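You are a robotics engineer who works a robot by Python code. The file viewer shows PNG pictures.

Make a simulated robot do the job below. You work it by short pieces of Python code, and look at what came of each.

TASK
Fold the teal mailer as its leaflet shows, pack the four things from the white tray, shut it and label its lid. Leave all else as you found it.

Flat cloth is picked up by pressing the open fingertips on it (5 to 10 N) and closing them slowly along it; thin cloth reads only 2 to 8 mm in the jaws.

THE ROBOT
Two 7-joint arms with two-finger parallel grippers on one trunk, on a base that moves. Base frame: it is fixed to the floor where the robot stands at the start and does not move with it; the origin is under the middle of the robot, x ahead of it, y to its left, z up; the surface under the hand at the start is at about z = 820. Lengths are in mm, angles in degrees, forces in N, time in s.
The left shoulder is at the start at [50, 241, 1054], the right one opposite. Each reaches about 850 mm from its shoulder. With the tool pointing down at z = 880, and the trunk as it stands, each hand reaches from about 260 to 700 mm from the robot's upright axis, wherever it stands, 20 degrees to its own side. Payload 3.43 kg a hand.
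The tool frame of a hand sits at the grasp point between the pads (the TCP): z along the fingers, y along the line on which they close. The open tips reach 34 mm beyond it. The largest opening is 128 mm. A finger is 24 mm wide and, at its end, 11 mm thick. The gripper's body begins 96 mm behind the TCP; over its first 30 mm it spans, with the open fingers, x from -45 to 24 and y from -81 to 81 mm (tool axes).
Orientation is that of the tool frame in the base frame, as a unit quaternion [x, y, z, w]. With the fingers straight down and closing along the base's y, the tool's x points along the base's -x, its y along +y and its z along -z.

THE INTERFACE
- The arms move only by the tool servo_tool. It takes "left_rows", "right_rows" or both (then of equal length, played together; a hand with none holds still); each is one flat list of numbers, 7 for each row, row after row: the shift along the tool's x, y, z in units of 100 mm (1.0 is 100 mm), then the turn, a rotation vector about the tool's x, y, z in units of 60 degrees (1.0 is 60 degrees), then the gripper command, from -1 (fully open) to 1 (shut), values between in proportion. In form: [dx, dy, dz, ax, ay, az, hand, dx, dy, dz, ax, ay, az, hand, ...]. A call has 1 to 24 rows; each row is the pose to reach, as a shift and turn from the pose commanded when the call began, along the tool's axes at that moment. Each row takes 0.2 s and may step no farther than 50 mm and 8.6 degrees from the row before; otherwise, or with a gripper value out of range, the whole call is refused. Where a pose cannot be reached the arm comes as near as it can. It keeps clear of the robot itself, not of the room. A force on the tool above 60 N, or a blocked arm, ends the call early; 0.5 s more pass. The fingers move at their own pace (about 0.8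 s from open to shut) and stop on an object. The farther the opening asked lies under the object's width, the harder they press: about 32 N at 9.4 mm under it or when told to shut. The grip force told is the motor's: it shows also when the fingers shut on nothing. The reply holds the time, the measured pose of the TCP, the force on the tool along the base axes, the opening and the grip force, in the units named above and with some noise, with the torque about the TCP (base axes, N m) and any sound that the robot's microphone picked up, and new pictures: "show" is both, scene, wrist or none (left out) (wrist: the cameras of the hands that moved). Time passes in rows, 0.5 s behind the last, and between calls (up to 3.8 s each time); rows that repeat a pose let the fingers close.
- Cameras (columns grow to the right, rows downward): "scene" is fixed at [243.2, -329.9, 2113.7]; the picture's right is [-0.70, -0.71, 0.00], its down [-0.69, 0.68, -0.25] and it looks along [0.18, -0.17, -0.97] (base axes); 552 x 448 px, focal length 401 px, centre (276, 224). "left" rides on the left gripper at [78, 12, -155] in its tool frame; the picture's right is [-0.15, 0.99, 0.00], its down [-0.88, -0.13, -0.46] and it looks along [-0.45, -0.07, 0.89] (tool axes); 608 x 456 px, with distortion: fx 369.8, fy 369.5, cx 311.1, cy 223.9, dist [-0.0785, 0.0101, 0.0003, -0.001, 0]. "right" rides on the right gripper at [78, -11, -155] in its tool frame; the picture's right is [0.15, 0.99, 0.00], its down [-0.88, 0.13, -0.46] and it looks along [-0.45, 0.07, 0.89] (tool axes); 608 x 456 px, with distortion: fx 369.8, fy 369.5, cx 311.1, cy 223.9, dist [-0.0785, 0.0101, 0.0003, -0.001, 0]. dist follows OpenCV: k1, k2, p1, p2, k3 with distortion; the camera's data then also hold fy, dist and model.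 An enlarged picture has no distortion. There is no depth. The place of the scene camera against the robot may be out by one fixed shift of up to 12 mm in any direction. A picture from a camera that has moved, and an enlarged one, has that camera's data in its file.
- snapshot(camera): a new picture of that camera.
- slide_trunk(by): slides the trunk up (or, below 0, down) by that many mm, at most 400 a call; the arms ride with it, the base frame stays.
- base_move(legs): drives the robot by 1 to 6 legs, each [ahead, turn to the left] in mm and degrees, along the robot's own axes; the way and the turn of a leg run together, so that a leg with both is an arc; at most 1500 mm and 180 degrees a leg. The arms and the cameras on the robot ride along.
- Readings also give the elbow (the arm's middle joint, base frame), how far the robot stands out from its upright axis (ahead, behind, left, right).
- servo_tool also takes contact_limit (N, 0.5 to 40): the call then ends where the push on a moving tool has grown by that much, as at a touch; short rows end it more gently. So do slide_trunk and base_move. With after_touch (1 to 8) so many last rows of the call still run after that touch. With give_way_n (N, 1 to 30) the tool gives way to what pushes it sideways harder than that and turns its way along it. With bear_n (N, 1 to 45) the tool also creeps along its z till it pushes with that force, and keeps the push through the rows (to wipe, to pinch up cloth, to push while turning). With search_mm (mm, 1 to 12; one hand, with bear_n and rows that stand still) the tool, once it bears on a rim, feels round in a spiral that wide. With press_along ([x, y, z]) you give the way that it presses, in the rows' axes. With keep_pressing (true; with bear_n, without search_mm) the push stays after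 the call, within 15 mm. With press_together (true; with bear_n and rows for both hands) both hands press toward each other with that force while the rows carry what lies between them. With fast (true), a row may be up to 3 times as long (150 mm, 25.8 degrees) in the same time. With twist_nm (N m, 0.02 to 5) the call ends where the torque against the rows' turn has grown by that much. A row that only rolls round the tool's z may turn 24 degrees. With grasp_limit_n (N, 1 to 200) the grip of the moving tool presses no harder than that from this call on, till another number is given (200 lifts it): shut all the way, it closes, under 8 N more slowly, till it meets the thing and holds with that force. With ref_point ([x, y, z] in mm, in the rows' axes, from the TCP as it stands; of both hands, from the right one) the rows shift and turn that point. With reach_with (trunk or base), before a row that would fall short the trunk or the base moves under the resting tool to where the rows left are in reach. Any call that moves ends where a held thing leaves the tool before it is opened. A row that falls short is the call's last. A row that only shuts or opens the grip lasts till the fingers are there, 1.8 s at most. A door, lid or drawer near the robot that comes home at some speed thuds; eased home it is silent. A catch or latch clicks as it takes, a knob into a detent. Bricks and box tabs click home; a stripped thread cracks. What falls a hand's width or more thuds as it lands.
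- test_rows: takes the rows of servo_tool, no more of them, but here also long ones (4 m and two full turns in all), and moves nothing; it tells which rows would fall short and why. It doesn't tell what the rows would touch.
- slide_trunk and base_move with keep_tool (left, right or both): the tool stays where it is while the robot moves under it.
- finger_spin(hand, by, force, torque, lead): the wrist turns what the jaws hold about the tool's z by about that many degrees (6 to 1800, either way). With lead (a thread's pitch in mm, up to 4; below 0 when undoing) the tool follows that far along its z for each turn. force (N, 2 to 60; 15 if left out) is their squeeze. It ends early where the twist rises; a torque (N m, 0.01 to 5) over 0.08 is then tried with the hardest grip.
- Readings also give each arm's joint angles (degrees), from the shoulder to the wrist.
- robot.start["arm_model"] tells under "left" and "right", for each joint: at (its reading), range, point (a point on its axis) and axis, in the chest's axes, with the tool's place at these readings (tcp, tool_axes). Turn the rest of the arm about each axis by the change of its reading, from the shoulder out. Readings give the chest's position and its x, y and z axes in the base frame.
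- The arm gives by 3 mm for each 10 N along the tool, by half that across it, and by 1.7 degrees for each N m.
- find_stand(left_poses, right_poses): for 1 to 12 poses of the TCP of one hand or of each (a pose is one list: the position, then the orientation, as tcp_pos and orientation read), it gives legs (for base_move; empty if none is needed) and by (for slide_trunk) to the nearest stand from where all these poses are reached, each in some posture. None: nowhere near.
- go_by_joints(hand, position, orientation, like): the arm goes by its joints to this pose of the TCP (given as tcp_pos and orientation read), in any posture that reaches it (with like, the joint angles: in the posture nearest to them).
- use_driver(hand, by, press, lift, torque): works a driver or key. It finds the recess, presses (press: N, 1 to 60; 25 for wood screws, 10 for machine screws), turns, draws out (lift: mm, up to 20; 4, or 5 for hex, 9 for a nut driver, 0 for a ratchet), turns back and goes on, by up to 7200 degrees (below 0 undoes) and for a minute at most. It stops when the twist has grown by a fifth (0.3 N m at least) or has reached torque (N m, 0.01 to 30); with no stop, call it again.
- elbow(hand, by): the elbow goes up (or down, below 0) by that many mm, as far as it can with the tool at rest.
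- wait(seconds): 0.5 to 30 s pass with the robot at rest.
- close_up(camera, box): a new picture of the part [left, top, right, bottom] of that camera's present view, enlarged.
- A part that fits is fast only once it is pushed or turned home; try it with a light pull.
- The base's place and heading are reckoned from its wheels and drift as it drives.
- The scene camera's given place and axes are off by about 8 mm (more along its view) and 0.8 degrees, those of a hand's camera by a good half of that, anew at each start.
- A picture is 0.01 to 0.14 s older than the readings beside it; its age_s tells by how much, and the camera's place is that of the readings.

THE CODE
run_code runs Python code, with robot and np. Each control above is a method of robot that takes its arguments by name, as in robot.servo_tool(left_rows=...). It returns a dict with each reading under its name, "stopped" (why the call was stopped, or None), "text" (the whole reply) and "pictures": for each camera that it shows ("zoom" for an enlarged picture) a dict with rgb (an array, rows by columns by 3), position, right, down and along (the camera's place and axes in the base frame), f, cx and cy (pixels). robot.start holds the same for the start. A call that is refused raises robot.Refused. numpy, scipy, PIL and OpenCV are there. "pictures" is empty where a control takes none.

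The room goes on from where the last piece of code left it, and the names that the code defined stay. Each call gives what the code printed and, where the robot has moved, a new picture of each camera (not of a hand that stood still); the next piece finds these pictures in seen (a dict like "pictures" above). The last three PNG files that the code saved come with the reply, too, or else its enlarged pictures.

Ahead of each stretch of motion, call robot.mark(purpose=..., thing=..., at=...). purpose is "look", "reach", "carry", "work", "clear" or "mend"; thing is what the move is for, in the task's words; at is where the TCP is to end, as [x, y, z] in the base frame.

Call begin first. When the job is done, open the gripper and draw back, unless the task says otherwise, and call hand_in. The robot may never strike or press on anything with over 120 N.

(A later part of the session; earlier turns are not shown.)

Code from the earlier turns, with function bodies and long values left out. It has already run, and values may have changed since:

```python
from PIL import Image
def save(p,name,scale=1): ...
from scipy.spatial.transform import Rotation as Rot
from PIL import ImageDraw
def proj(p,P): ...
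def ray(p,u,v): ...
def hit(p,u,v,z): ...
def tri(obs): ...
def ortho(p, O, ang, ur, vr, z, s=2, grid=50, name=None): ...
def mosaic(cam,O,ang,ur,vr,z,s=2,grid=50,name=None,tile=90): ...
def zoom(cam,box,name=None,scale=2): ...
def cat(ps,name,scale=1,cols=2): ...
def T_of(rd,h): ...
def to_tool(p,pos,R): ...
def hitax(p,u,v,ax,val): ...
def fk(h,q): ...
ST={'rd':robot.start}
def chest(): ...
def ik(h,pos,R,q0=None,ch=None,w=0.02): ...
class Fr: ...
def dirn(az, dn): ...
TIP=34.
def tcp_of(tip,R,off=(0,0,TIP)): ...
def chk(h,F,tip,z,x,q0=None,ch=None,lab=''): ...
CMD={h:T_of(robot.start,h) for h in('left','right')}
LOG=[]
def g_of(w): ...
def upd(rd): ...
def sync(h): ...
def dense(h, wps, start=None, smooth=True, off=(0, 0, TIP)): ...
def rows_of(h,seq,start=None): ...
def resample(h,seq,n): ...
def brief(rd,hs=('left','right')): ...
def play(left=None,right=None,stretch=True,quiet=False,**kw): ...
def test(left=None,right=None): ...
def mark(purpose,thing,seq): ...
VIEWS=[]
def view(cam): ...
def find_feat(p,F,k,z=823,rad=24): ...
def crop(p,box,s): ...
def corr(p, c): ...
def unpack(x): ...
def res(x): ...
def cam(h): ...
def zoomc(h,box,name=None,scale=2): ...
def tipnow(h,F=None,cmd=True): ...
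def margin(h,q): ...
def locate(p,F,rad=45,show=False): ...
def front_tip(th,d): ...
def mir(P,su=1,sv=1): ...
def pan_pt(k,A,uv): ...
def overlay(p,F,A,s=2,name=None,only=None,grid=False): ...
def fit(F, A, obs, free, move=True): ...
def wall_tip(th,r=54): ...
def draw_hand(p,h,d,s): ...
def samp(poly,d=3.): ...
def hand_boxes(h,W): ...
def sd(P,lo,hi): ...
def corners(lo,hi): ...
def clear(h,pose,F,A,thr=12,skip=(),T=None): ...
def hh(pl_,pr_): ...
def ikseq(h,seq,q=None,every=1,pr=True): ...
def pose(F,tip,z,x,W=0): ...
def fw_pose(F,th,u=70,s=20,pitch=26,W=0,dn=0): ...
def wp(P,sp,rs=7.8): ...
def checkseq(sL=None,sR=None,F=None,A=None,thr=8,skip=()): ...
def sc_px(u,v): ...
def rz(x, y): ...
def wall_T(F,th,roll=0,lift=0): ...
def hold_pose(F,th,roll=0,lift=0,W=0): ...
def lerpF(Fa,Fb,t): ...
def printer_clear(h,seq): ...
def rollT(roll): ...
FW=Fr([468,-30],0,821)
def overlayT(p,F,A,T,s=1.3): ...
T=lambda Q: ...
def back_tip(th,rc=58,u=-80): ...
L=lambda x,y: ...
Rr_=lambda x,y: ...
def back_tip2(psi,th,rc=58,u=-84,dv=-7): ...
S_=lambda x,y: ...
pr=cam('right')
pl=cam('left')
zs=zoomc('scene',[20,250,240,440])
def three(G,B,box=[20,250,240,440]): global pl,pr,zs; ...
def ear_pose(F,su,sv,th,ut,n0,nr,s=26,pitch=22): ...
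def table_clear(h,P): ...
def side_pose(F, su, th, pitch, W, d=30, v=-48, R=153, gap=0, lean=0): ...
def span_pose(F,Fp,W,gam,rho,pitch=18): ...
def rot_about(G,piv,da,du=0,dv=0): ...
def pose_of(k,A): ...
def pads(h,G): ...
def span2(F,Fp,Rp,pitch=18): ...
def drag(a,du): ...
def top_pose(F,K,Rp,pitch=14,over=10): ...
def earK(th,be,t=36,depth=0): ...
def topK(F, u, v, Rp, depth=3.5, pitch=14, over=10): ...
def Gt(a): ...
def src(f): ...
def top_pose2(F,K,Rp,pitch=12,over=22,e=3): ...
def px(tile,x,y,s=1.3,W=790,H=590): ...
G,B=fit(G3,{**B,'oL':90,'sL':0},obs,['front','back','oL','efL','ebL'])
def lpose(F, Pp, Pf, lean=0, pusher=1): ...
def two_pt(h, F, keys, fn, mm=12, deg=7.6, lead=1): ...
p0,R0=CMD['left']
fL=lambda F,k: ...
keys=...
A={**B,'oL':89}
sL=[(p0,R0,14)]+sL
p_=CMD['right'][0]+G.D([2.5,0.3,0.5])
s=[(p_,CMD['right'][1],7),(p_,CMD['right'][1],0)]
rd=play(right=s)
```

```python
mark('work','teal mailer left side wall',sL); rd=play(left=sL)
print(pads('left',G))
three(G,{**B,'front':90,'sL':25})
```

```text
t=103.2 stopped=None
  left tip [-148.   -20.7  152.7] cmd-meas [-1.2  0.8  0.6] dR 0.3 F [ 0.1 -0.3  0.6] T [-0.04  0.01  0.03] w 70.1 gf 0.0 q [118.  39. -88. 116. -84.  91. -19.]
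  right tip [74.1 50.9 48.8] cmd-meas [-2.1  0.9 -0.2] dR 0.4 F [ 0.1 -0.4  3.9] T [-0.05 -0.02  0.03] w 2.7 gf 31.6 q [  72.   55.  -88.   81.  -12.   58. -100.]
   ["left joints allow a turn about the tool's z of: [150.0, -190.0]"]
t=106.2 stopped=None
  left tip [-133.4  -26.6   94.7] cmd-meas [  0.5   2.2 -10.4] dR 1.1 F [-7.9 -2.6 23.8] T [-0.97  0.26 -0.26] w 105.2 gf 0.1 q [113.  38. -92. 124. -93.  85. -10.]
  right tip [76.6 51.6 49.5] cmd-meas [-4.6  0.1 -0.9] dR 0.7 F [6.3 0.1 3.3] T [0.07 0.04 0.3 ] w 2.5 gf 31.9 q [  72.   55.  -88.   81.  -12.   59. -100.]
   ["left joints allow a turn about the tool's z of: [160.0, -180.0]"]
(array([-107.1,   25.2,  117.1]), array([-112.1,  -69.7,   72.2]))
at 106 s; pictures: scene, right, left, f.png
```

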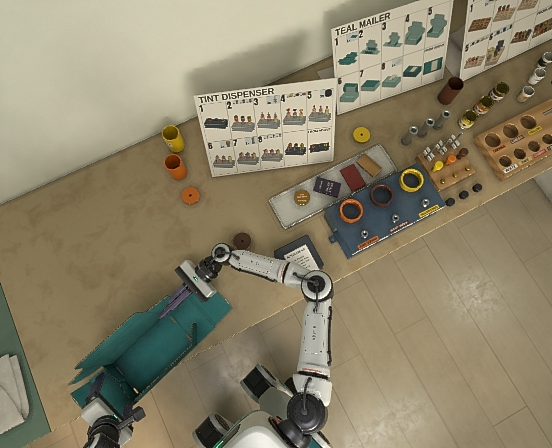

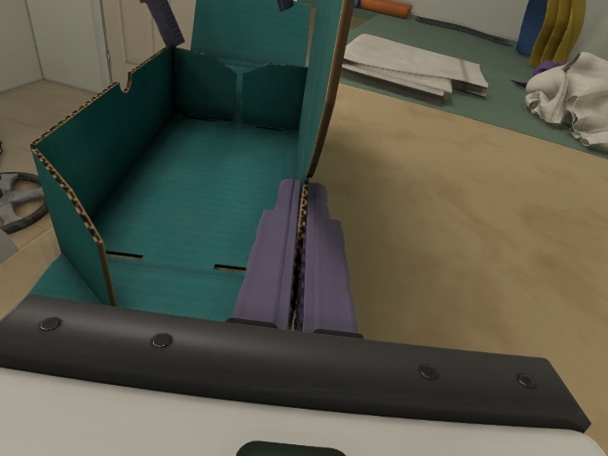

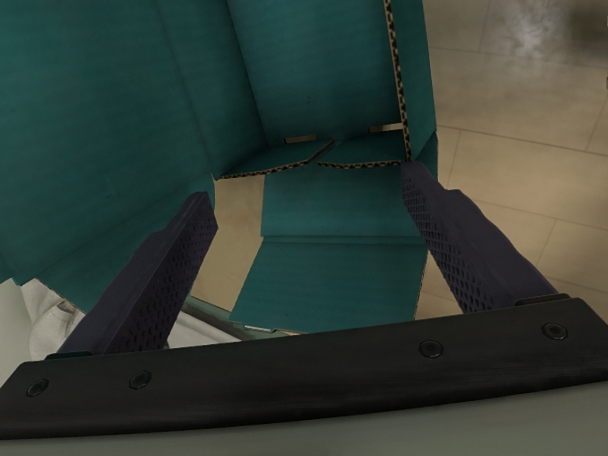

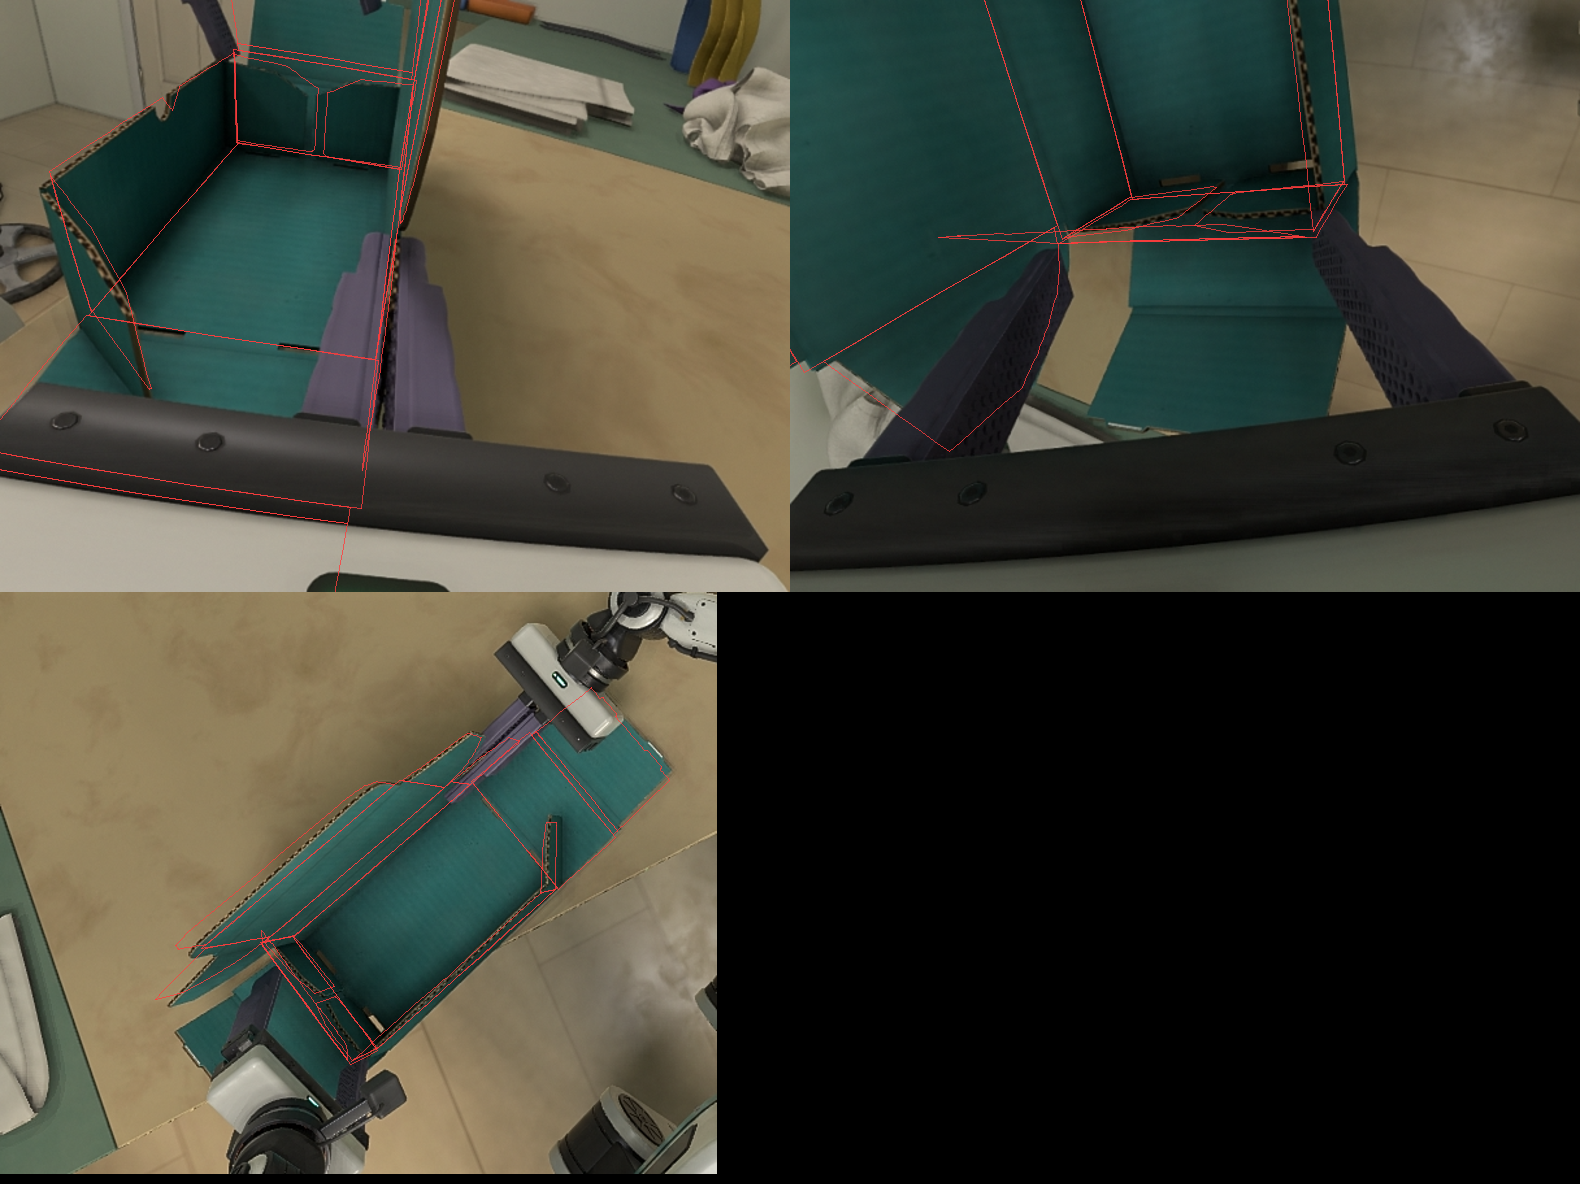

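```python
z1=zoomc('right',[130,0,330,150]); z3=zoomc('left',[190,90,470,340]); z4=zoomc('scene',[60,330,160,420]);z2=zoomc('right',[20,130,320,330])
cat([overlay(z,G,B,1.3,only=[]) for z in (z1,z2,z3,z4)],'f.png')
```

```text
at 106 s; pictures: f.png
```

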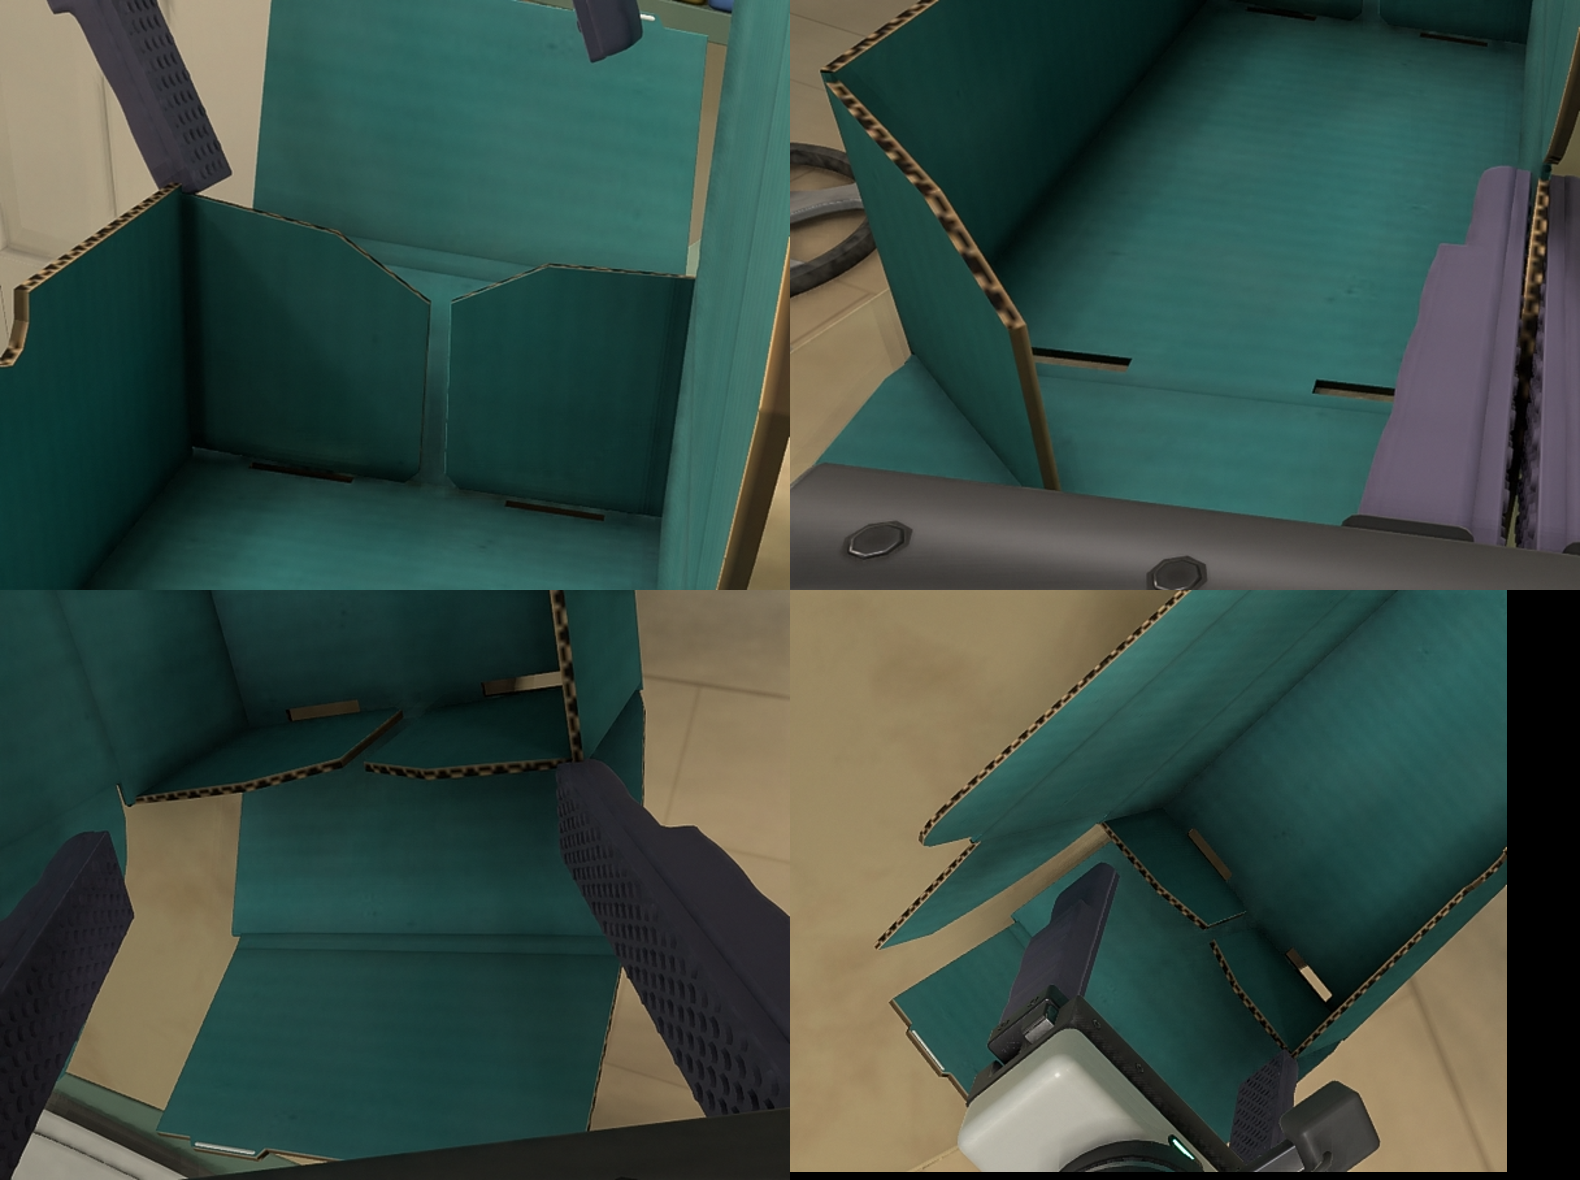

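```python
obs=[(z1,'floor',(-106.6,-36.2),px(0,302,472)),(z1,'floor',(-106.6,36.7),px(0,555,510)),(z3,'floor',(-106.6,36.7),px(2,323,711)),(z4,'floor',(-106.6,36.7),px(3,1210,853)),(z4,'floor',(-106.6,-36.2),px(3,1310,976)),
(z2,'floor',(112.2,-70.2),px(1,912,355)),(z2,'front',(110,-141.8),px(1,830,72)),(z1,'front',(-110,-141.8),px(0,178,186)),
(z1,'efL',(-150,-137.5),px(0,338,232)),(z1,'ebL',(-150,137.5),px(0,548,266)),(z3,'efL',(-174.5,-124),px(2,366,767)),(z3,'ebL',(-174.5,124),px(2,345,763)),
(z3,'oL',(-186.6,70.2),px(2,232,935)),(z4,'oL',(-186.6,70.2),px(3,1012,920)),(z3,'iL',(-263.7,63),px(2,158,1131)),(z4,'iL',(-263.7,63),px(3,892,1001)),(z1,'iL',(-263.7,63),px(0,708,35)),(z4,'dL',(-165.8,247),px(3,878,946)),(z2,'efR',(174.5,-124),px(1,1017,325))]
G4,B4=fit(G,{**B,'front':90,'oL':35,'sL':15},obs,['front','back','oL','sL','efL','ebL','efR'])
print(FW.inv(G4.O),G4.ang,pads('right',G4),pads('left',G4))
print(pan_pt('iL',B4,[(-263.7,0)]),pan_pt('oL',B4,[(-186.6,0)]))
three(G4,B4)
```

```text
shift [ 7.2 -3.   2.7] {'front': np.float64(92.0), 'back': np.float64(90.8), 'oL': np.float64(35.4), 'sL': np.float64(33.4), 'efL': np.float64(87.1), 'ebL': np.float64(89.0), 'efR': np.float64(48.5)} res [ 0.  -0.2  0.3 -0.1  1.  -1.8 -0.1 -0.3 -0.3 -2.1 -1.2  1.2  0.8 -2.6
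  0.1 -3.1  0.3 -2.4  0.  -2.5  0.9 -0.6  0.3 -0.4  2.2 -0.6 -0.6 -2.4
  0.7  0.1 -0.4 -0.6 -0.1 -1.  -1.4  1.3  0.2  0.6]
[-15.62433558 -14.44434963   0.        ] -0.7800946992570017 (array([91.2, 66. , 49.5]), array([91.3, 68.5, 49.5])) (array([-112.9,   33.6,  117.1]), array([-122.3,  -61.1,   72.2]))
[[-200.76964536    0.          116.43413331]] [[-172.87482974    0.           44.55722978]]
at 106 s; pictures: f.png
```

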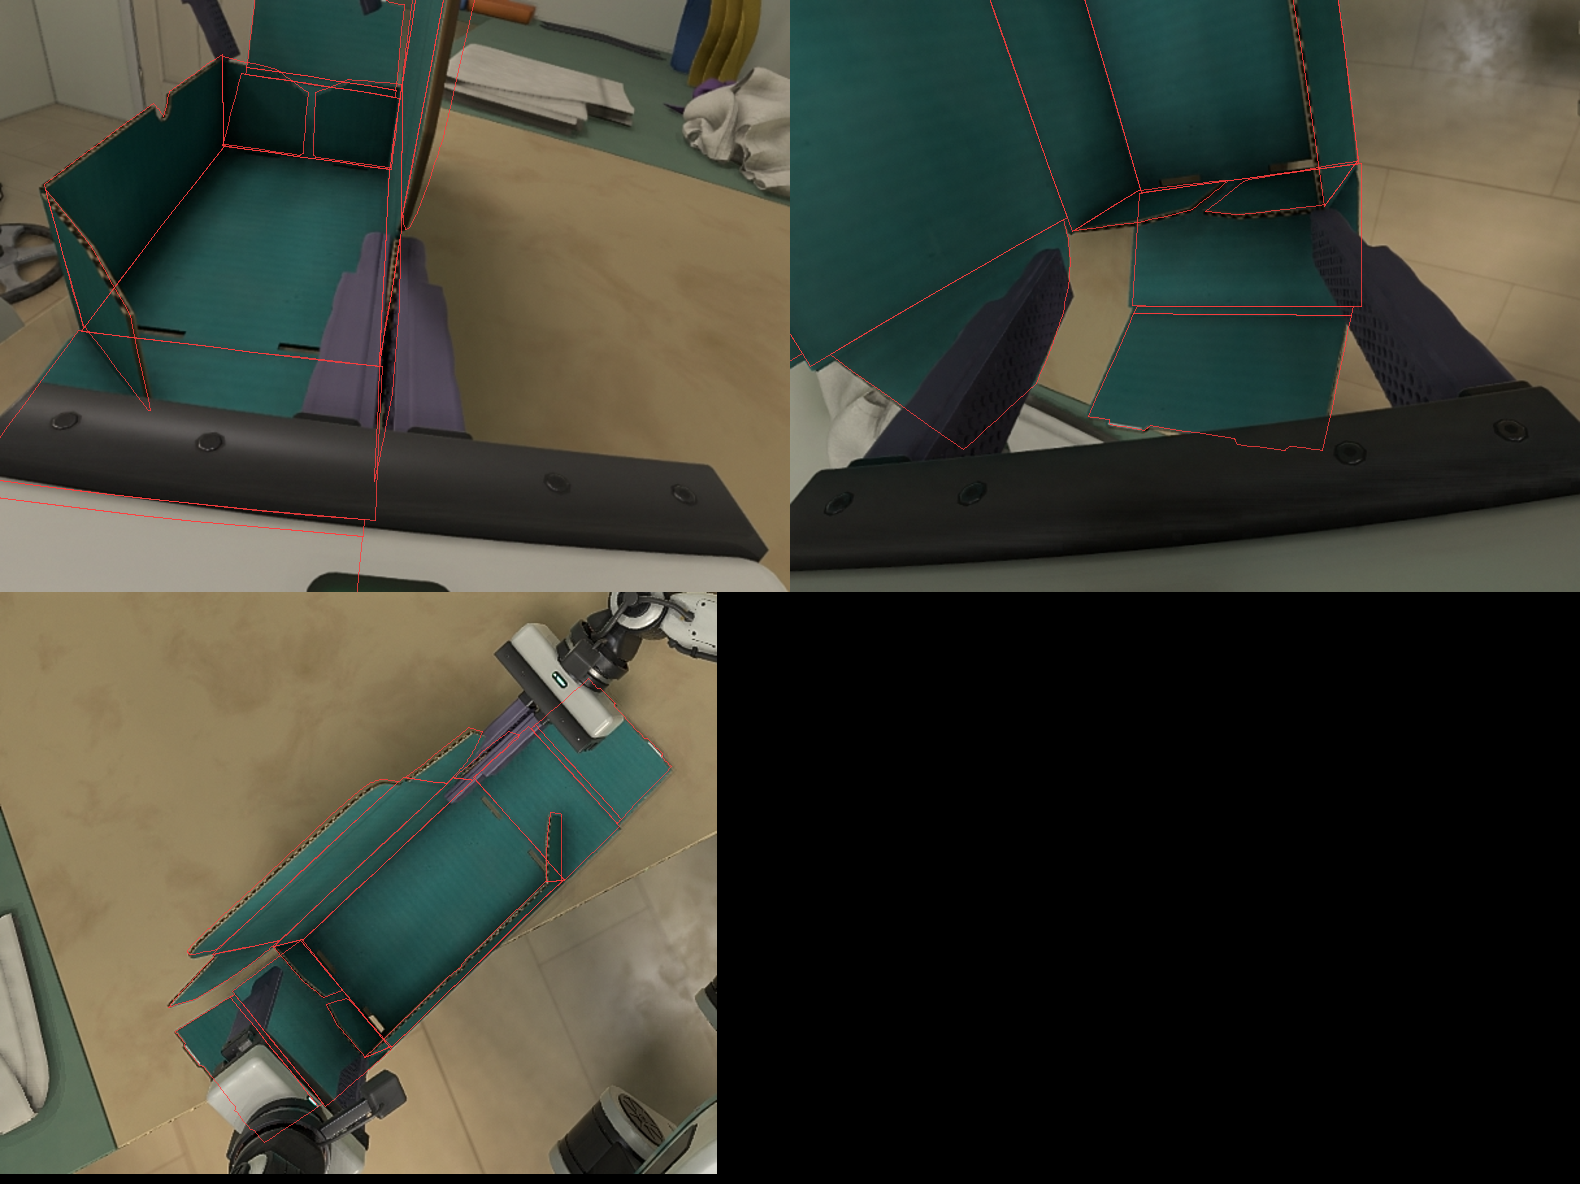

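```python
G,B=G4,B4
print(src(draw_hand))
za=zoomc('scene',[70,380,160,448]); 
zb=zoomc('scene',[160,240,240,320])
ia=Image.fromarray(overlay(za,G,B,1.3,only=[])); ib=Image.fromarray(overlay(zb,G,B,1.3,only=[]))
def draw_boxes(im,p,h,s,keys=('body','cube')):
    d=ImageDraw.Draw(im,'RGBA'); p_,R_=T_of(ST['rd'],h)
    for n,(lo,hi) in hand_boxes(h,ST['rd'][h+'_gripper_width']).items():
        if n not in keys: continue
        C=corners(lo,hi); Q=proj(p,p_+R_.apply(C))*s
        for i in range(8):
            for j in range(i):
                if (np.abs(C[i]-C[j])>1e-6).sum()==1: d.line([tuple(Q[i]),tuple(Q[j])],fill=(255,60,60,160) if n=='body' else (255,255,0,160))
draw_boxes(ia,za,'left',1.3); draw_boxes(ib,zb,'right',1.3)
cat([np.array(ia),np.array(ib)],'f.png')
print([k for k in VIEWS] if isinstance(VIEWS,dict) else len(VIEWS))
```

```text
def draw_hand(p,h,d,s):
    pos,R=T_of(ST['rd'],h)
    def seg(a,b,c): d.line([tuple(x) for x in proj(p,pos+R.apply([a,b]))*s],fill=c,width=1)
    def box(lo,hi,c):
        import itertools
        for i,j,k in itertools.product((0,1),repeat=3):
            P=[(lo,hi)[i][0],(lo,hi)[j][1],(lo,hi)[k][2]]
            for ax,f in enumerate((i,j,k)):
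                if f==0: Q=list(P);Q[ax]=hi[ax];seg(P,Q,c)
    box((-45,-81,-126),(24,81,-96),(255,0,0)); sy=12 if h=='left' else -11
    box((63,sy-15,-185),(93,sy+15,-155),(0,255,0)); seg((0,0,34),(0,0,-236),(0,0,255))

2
at 106 s; pictures: f.png
```

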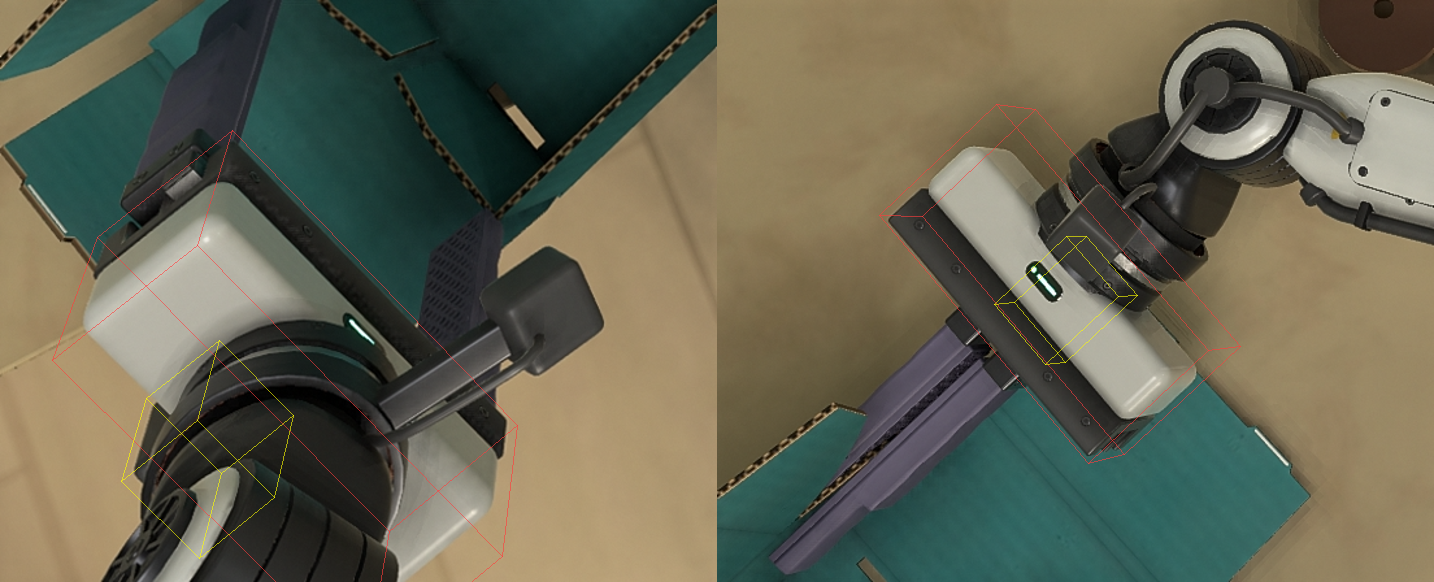

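```python
LE=np.radians(56); zE=np.array([0,np.sin(LE),-np.cos(LE)]); xE=np.array([0,np.cos(LE),np.sin(LE)])
tipE=np.array([-110.5,-70,74.5])+130*zE+22*xE; print(tipE)
Gu=lerpF(G,Fr(FW.P(-22.6,-11,0)[:2],-3.46,821),0.6)
def epose(F,d,W): return pose(F,tipE+np.array(d,float),zE,xE,W)
p0,R0=CMD['left']
w1=(p0+R0.apply([0,0,TIP])+G.D([-4,-3,26]),R0*Rot.from_rotvec([0,0,np.radians(-8)]),98,16)
sL=dense('left',[w1,wp(epose(Gu,(0,-27,74),20),20)])
Af={**B,'front':76}
checkseq(sL=sL,F=Gu,A=Af,thr=12)
s2=dense('left',[wp(epose(Gu,(0,-26,-1),20),25),wp(epose(Gu,(0,3,0),20),10)],start=sL[-1][:2])
r=test(left=sL+s2); ikseq('left',sL+s2)
print(clear('left',epose(Gu,(0,-26,-1),20),Gu,Af,12)); print(clear('left',epose(Gu,(0,0,0),3),Gu,{**B,'front':90},12))
```

```text
[-110.5          50.07712831   20.04374915]
left n 14 worst err 0.0 min margin 3 end [  98.   35.  -94.  139. -140.   97.  100.] elbow [ 312.  404. 1087.] wrist [ 260.  108. 1066.]
   0 left [(1.9, 'tip+', 'efL'), (11.7, 'tip+', 'front')]
   1 left [(9.6, 'tip+', 'efL')]
   2 left [(8.3, 'tip+', 'efL')]
   3 left [(7.2, 'tip+', 'efL')]
   4 left [(9.2, 'tip+', 'efL')]
   5 left [(11.3, 'tip+', 'efL')]
hands apart (182, 'tip+', 'tip-', 11)
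every row is in reach
left n 20 worst err 0.0 min margin 3 end [  90.   35. -104.  133. -155.   90.  102.] elbow [ 316.  402. 1047.] wrist [290. 107. 992.]
[(-3.9, 'tip-', 'oL'), (4.4, 'fin+', 'front'), (6.1, 'fin-', 'efL'), (6.1, 'tip-', 'efL'), (6.4, 'tip+', 'floor'), (7.4, 'body', 'front'), (7.7, 'cube', 'front'), (8.2, 'tip-', 'ebL'), (8.7, 'body', 'efL'), (8.8, 'cube', 'efL'), (8.8, 'fin+', 'efL'), (9.0, 'tip+', 'ebL'), (9.1, 'tip+', 'table'), (9.1, 'tip-', 'table'), (10.1, 'tip-', 'floor'), (10.7, 'fin-', 'front'), (11.1, 'tip+', 'efL'), (11.5, 'fin-', 'oL')]
[(-2.4, 'fin-', 'efL'), (-0.3, 'fin-', 'ebL'), (-0.3, 'tip-', 'ebL'), (-0.2, 'body', 'front'), (-0.2, 'cube', 'front'), (-0.1, 'tip-', 'oL'), (0.0, 'tip+', 'ebL'), (0.7, 'fin+', 'ebL'), (0.8, 'body', 'efL'), (0.8, 'cube', 'efL'), (0.9, 'fin+', 'efL'), (6.9, 'body', 'iL'), (7.4, 'tip-', 'floor'), (7.5, 'tip+', 'floor'), (7.7, 'tip+', 'oL'), (8.1, 'fin+', 'front'), (8.3, 'fin-', 'front'), (8.4, 'tip-', 'efL'), (9.3, 'tip+', 'efL'), (10.1, 'tip+', 'table'), (10.1, 'tip-', 'table'), (10.5, 'tip+', 'back'), (10.6, 'tip-', 'back')]
at 106 s; pictures: scene
```

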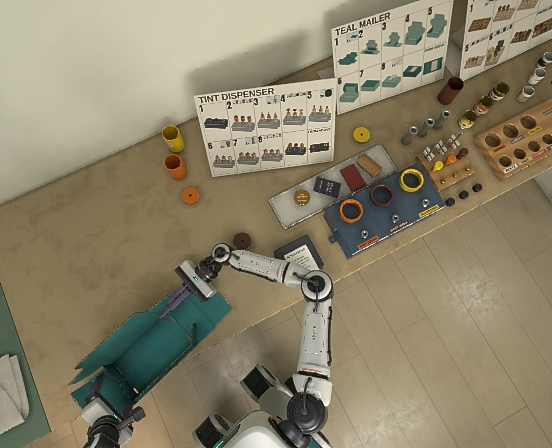

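```python
w1=(p0+R0.apply([0,0,TIP])+G.D([-4,-2,32]),R0*Rot.from_rotvec([0,0,np.radians(-8)]),96,18)
sL=dense('left',[w1,wp(epose(Gu,(0,-25,72),19),20)])
mark('mend','teal mailer left ears',sL); rd=play(left=sL)
print(rd['right_contact_force'],rd['right_torque'],tipnow('right',FW,False))
three(Gu,Af)
```

```text
t=109.4 stopped=None
  left tip [-127.6   17.7   93.2] cmd-meas [-1.6 -0.3 -0.9] dR 0.4 F [-0.5 -1.   0.3] T [0.   0.03 0.  ] w 18.8 gf 0.1 q [ 100.   35.  -96.  139. -140.   96.  102.]
  right tip [74.2 52.2 49.3] cmd-meas [-2.2 -0.4 -0.8] dR 0.3 F [ 0.9 -0.5  3.1] T [-0.13 -0.1   0.05] w 2.3 gf 32.3 q [  73.   55.  -88.   81.  -13.   58. -100.]
   ["left joints allow a turn about the tool's z of: [320.0, -100.0]"]
[-0.5, -0.9, 3.1] [-0.1, 0.13, 0.05] [74.18779033 52.22298474 49.3035225 ]
at 109 s; pictures: scene, left, f.png
```

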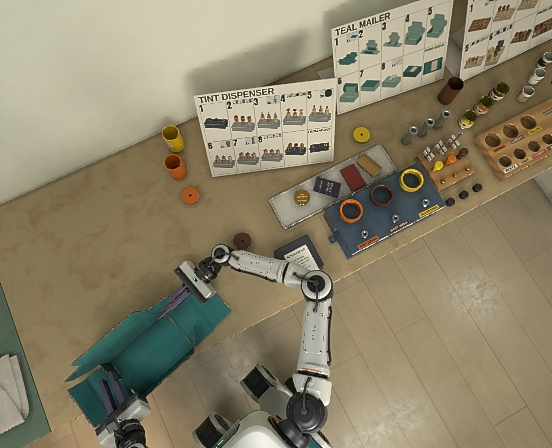

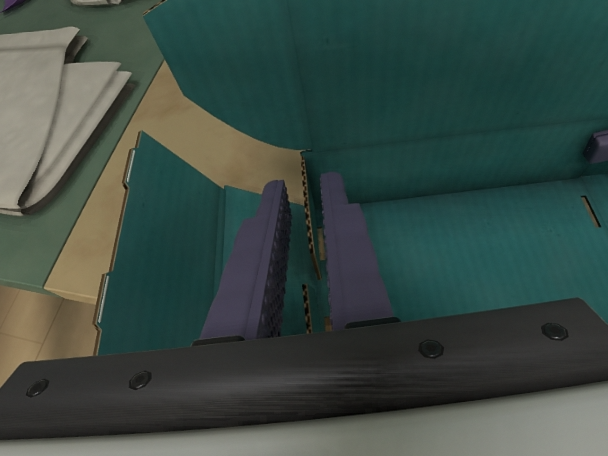

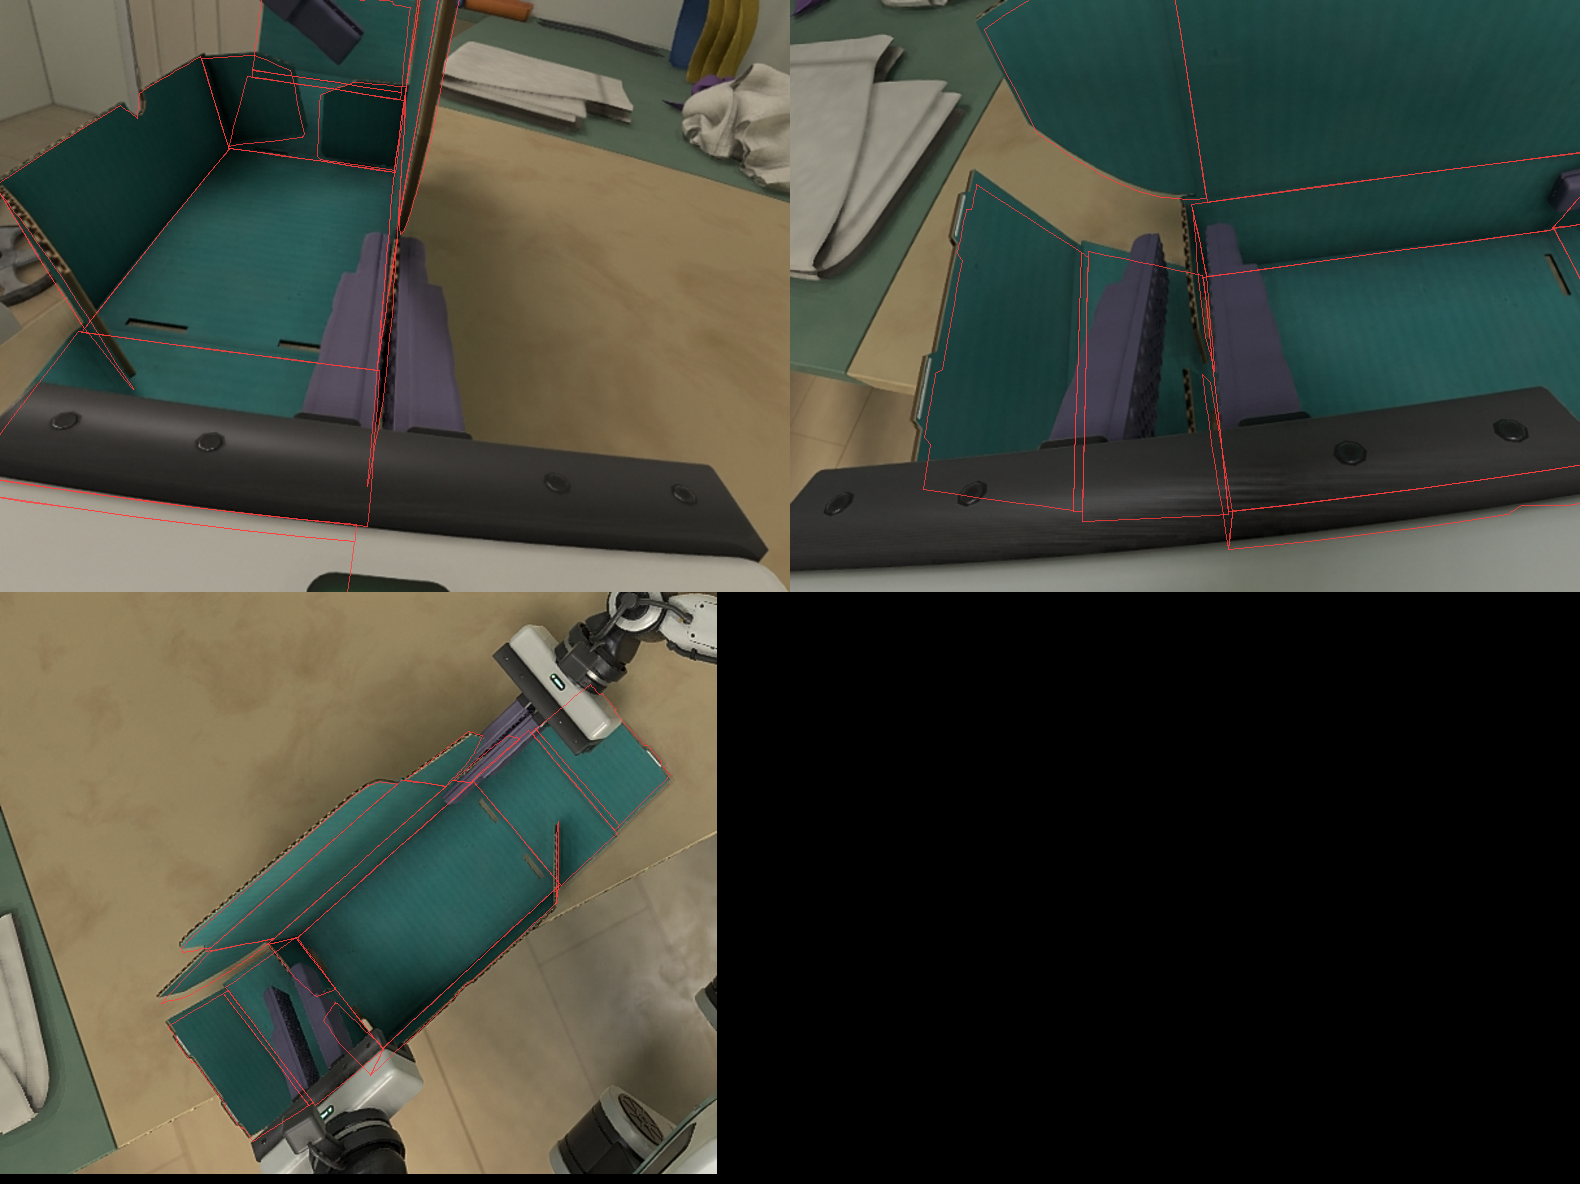

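```python
obs=[(pr,'front',(-110,-141.8),px(0,201,55)),(pr,'floor',(106.6,-36.2),px(0,157,324)),(pr,'efL',(-150,-137.5),px(0,255,52)),
(pl,'back',(-110,142),px(1,1183,199)),(pl,'efL',(-174.5,-124),px(1,1185,371)),(pl,'oL',(-186.6,70.2),px(1,1083,241)),(pl,'iL',(-263.7,63),px(1,973,171)),(pl,'floor',(106.6,36.7),px(1,1557,274)),(pl,'ebL',(-174.5,124),px(1,1196,326)),
(zs,'floor',(106.6,36.7),px(2,488,811,H=592)),(zs,'floor',(106.6,-36.2),px(2,533,865,H=592)),(zs,'iL',(-263.7,63),px(2,167,1019,H=592))]
G,B=fit(Gu,Af,obs,['front','back','oL','sL','efL','ebL'])
print(FW.inv(G.O),G.ang,pads('left',G),pads('right',G))
print(pan_pt('efL',B,[(-174.5,-124),(-150,-137.5),(-110,-140)]),pan_pt('ebL',B,[(-174.5,124)]))
three(G,B)
```

```text
shift [-4.4  1.4 -0.8] {'front': np.float64(73.6), 'back': np.float64(88.8), 'oL': np.float64(38.3), 'sL': np.float64(33.4), 'efL': np.float64(85.3), 'ebL': np.float64(89.3)} res [ 1.8  0.5  2.3  1.5  1.1  0.3  0.9 -1.   0.5  2.5  1.5  1.3  3.4 -0.8
  3.4  0.9  0.1  0.6 -2.   0.6 -1.9  2.3 -2.   2.9]
[-24.15373517 -10.79160419   0.        ] -3.2313011188982816 (array([-114.2,   22.4,   93.2]), array([-95.4,  22.8,  93.2])) (array([94.6, 67.3, 49.3]), array([94.6, 69.6, 49.3]))
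[[-115.33657009  -22.74593048   72.61844838]
 [-113.30950083  -49.98221579   78.66623745]
 [-110.          -88.92603639   69.79628584]] [[-110.78853892    5.46888049   58.03173894]]
at 109 s; pictures: f.png
```

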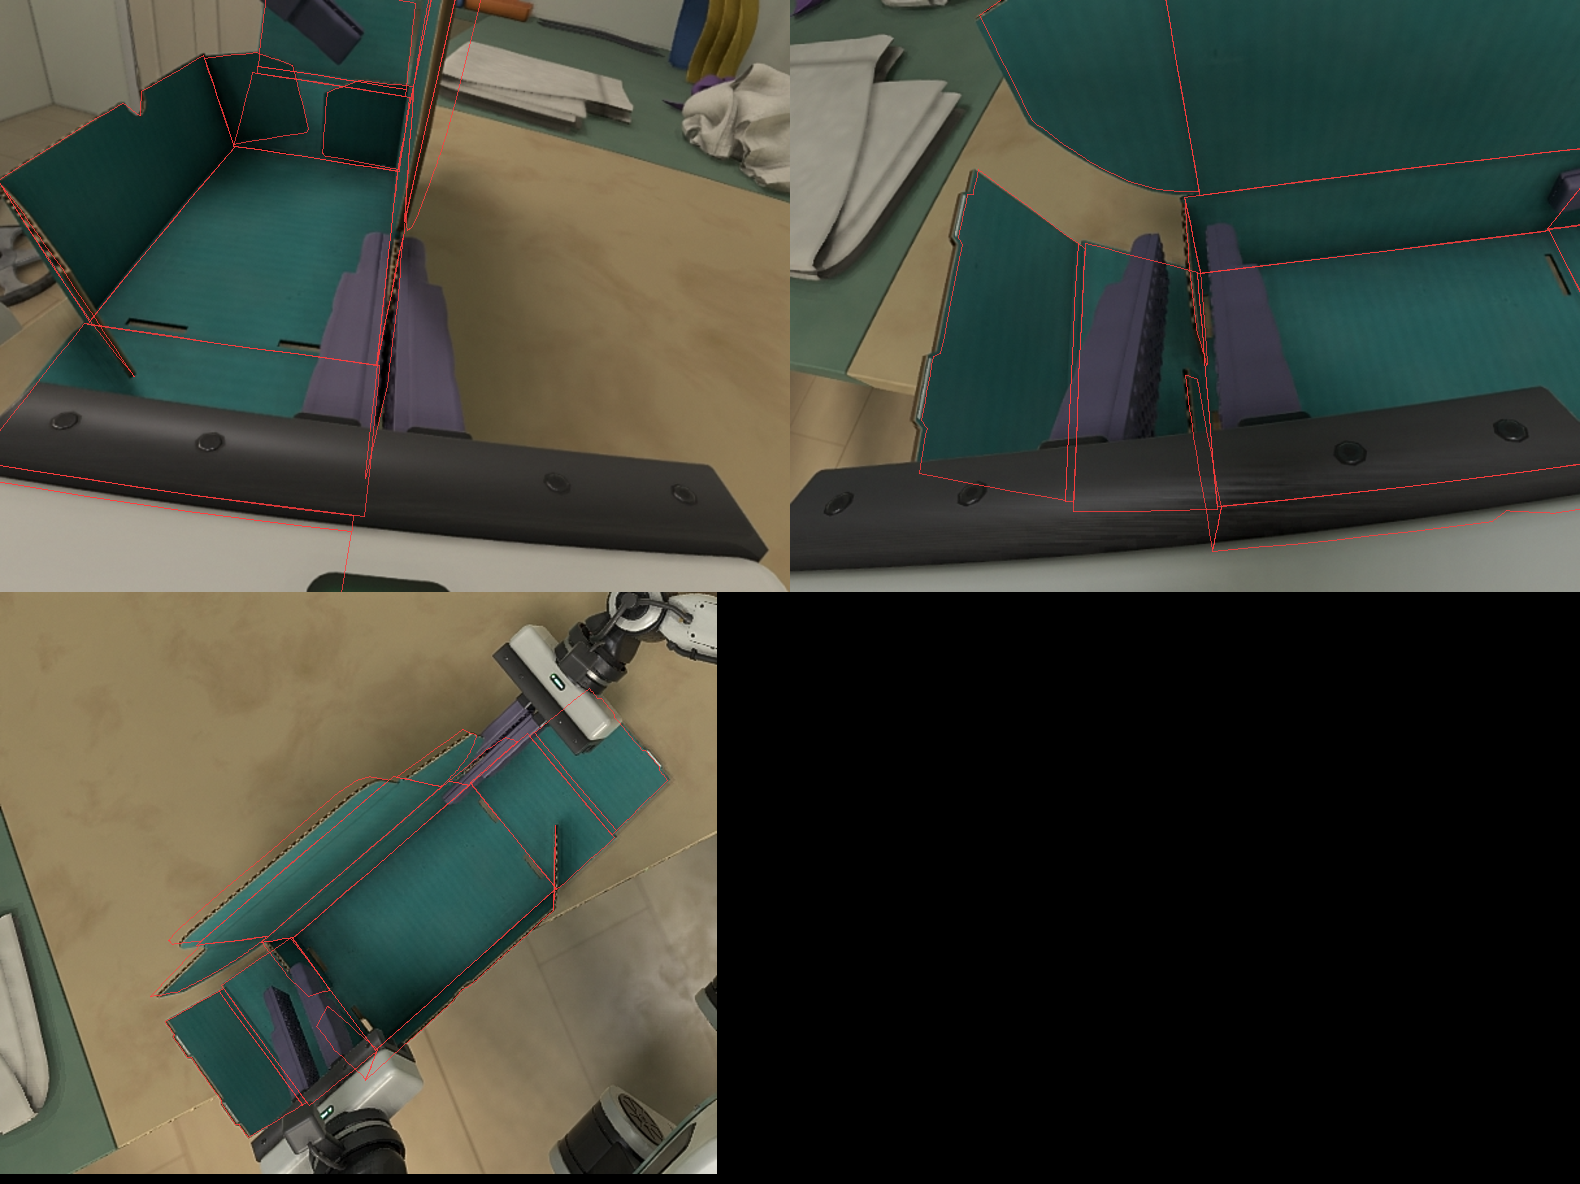

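```python
sL=dense('left',[wp(epose(G,(-2,-28,52),19),16),wp(epose(G,(-2,-28,6),19),22),wp(epose(G,(-1.5,-19,-1),18),10),wp(epose(G,(-0.5,2,0),18),8)])
checkseq(sL=sL,F=G,A=B,thr=4)
mark('work','teal mailer front wall',sL); rd=play(left=sL)
print(rd['right_contact_force'],rd['right_torque'],tipnow('left',G,False))
three(G,{**B,'front':90})
```

```text
left n 8 worst err 0.0 min margin 4 end [  92.   36. -106.  133. -154.   87.  102.] elbow [ 313.  408. 1055.] wrist [292. 115. 992.]
   3 left [(-1.4, 'tip-', 'oL')]
   4 left [(-4.8, 'tip-', 'oL'), (-0.0, 'body', 'front'), (-0.0, 'cube', 'front'), (1.4, 'cube', 'efL')]
   5 left [(-5.9, 'cube', 'front'), (-4.6, 'cube', 'efL'), (-4.1, 'tip-', 'oL'), (-0.2, 'body', 'efL')]
   6 left [(-11.7, 'cube', 'front'), (-10.3, 'cube', 'efL'), (-4.2, 'tip-', 'oL'), (-1.5, 'body', 'efL')]
   7 left [(-12.6, 'cube', 'efL'), (-10.7, 'cube', 'front'), (-3.7, 'tip-', 'oL'), (-1.7, 'body', 'efL')]
hands apart (175, 'body', 'tip-', 7)
t=111.3 stopped=None
  left tip [-132.4   47.6   19.4] cmd-meas [ 0.4 -0.1  0.7] dR 0.1 F [ 0.1 -1.8  1.1] T [ 0.01  0.   -0.05] w 18.6 gf 0.2 q [  92.   36. -105.  133. -155.   88.  102.]
  right tip [74.3 53.1 49.2] cmd-meas [-2.2 -0.8 -0.9] dR 0.7 F [-0.2  0.7  3.8] T [-0.1  -0.24 -0.33] w 2.4 gf 32.1 q [ 73.  55. -88.  82. -13.  57. -99.]
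   ["left joints allow a turn about the tool's z of: [320.0, -90.0]"]
[0.7, 0.2, 3.8] [-0.24, 0.1, -0.33] [-111.32492588   52.1744306    19.43986715]
at 111 s; pictures: scene, left, f.png
```

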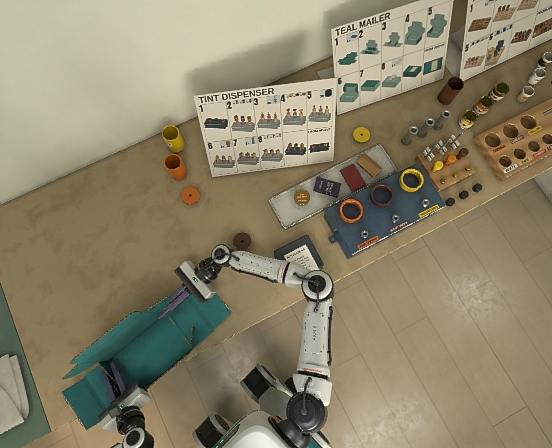

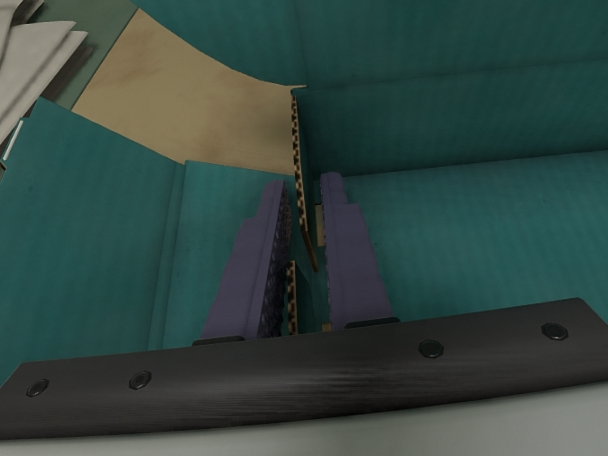

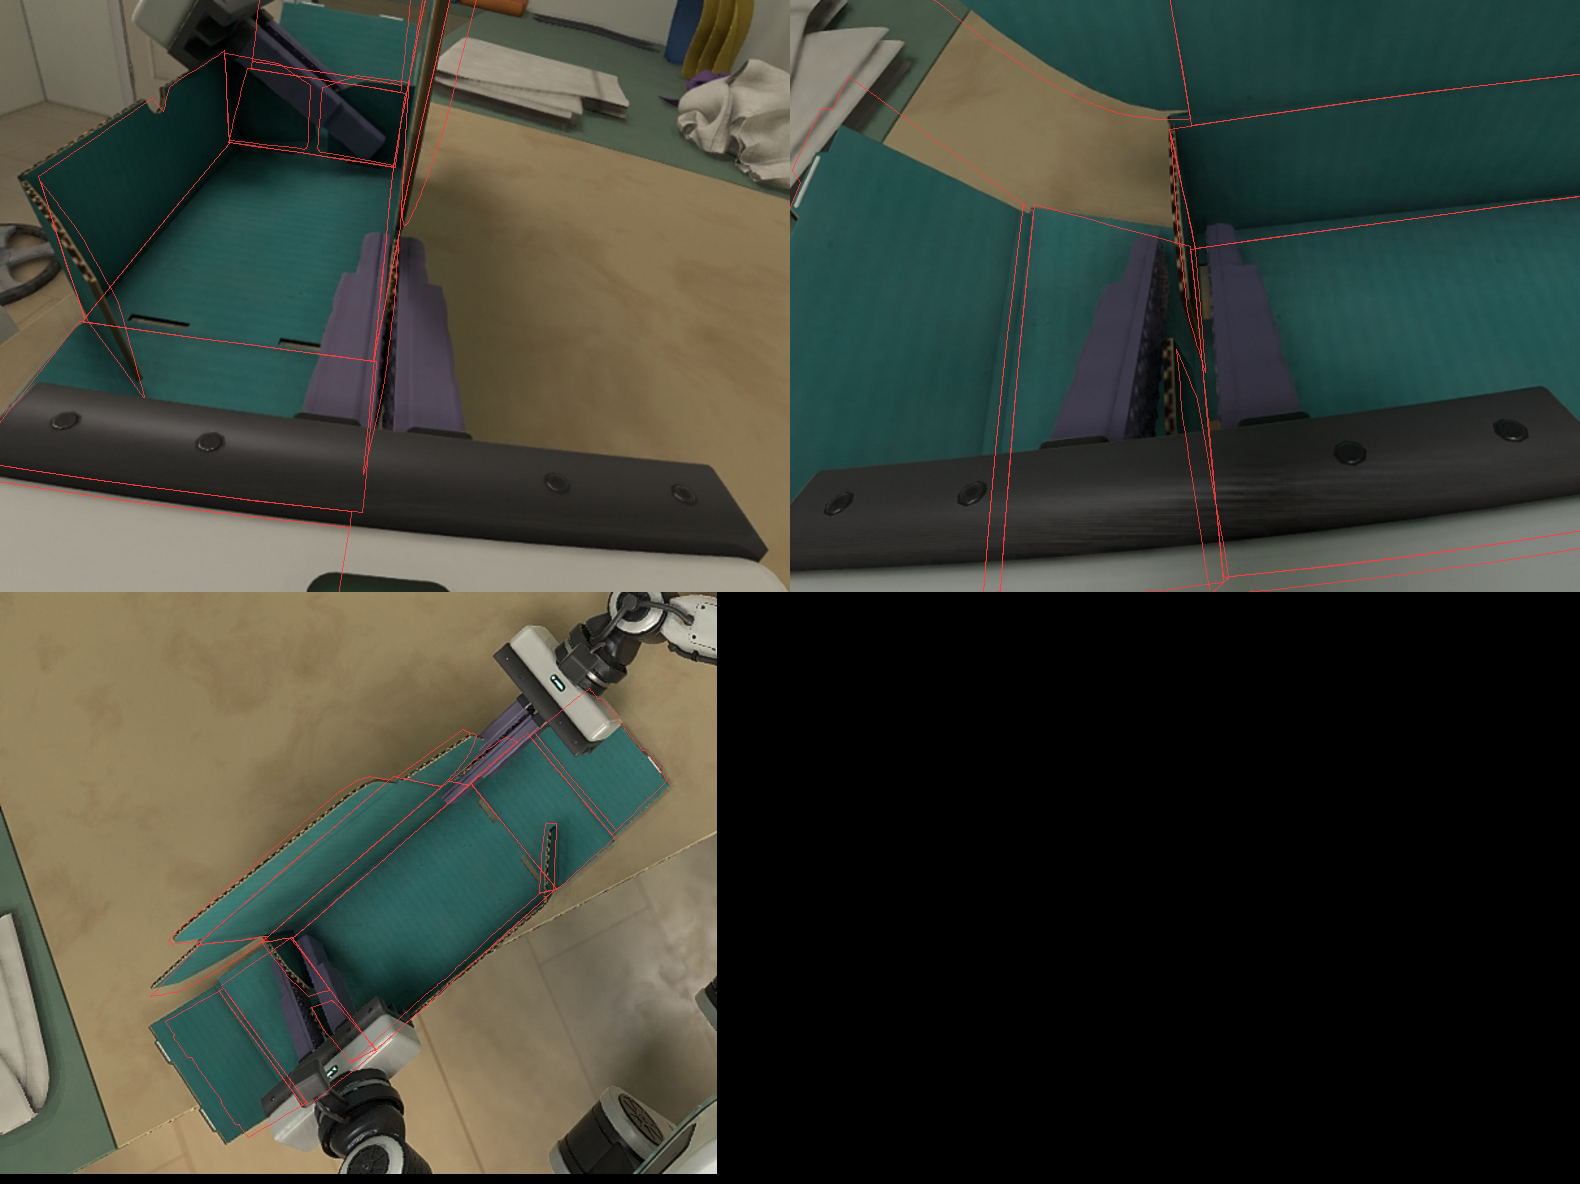

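```python
z1=zoomc('right',[110,0,330,165]); z3=zoomc('left',[190,60,430,340]); z4=zoomc('scene',[140,270,240,360]);z2=zoomc('right',[0,120,280,330])
cat([overlay(z,G,B,1.3,only=[]) for z in (z1,z2,z3,z4)],'f.png')
```

```text
at 111 s; pictures: f.png
```

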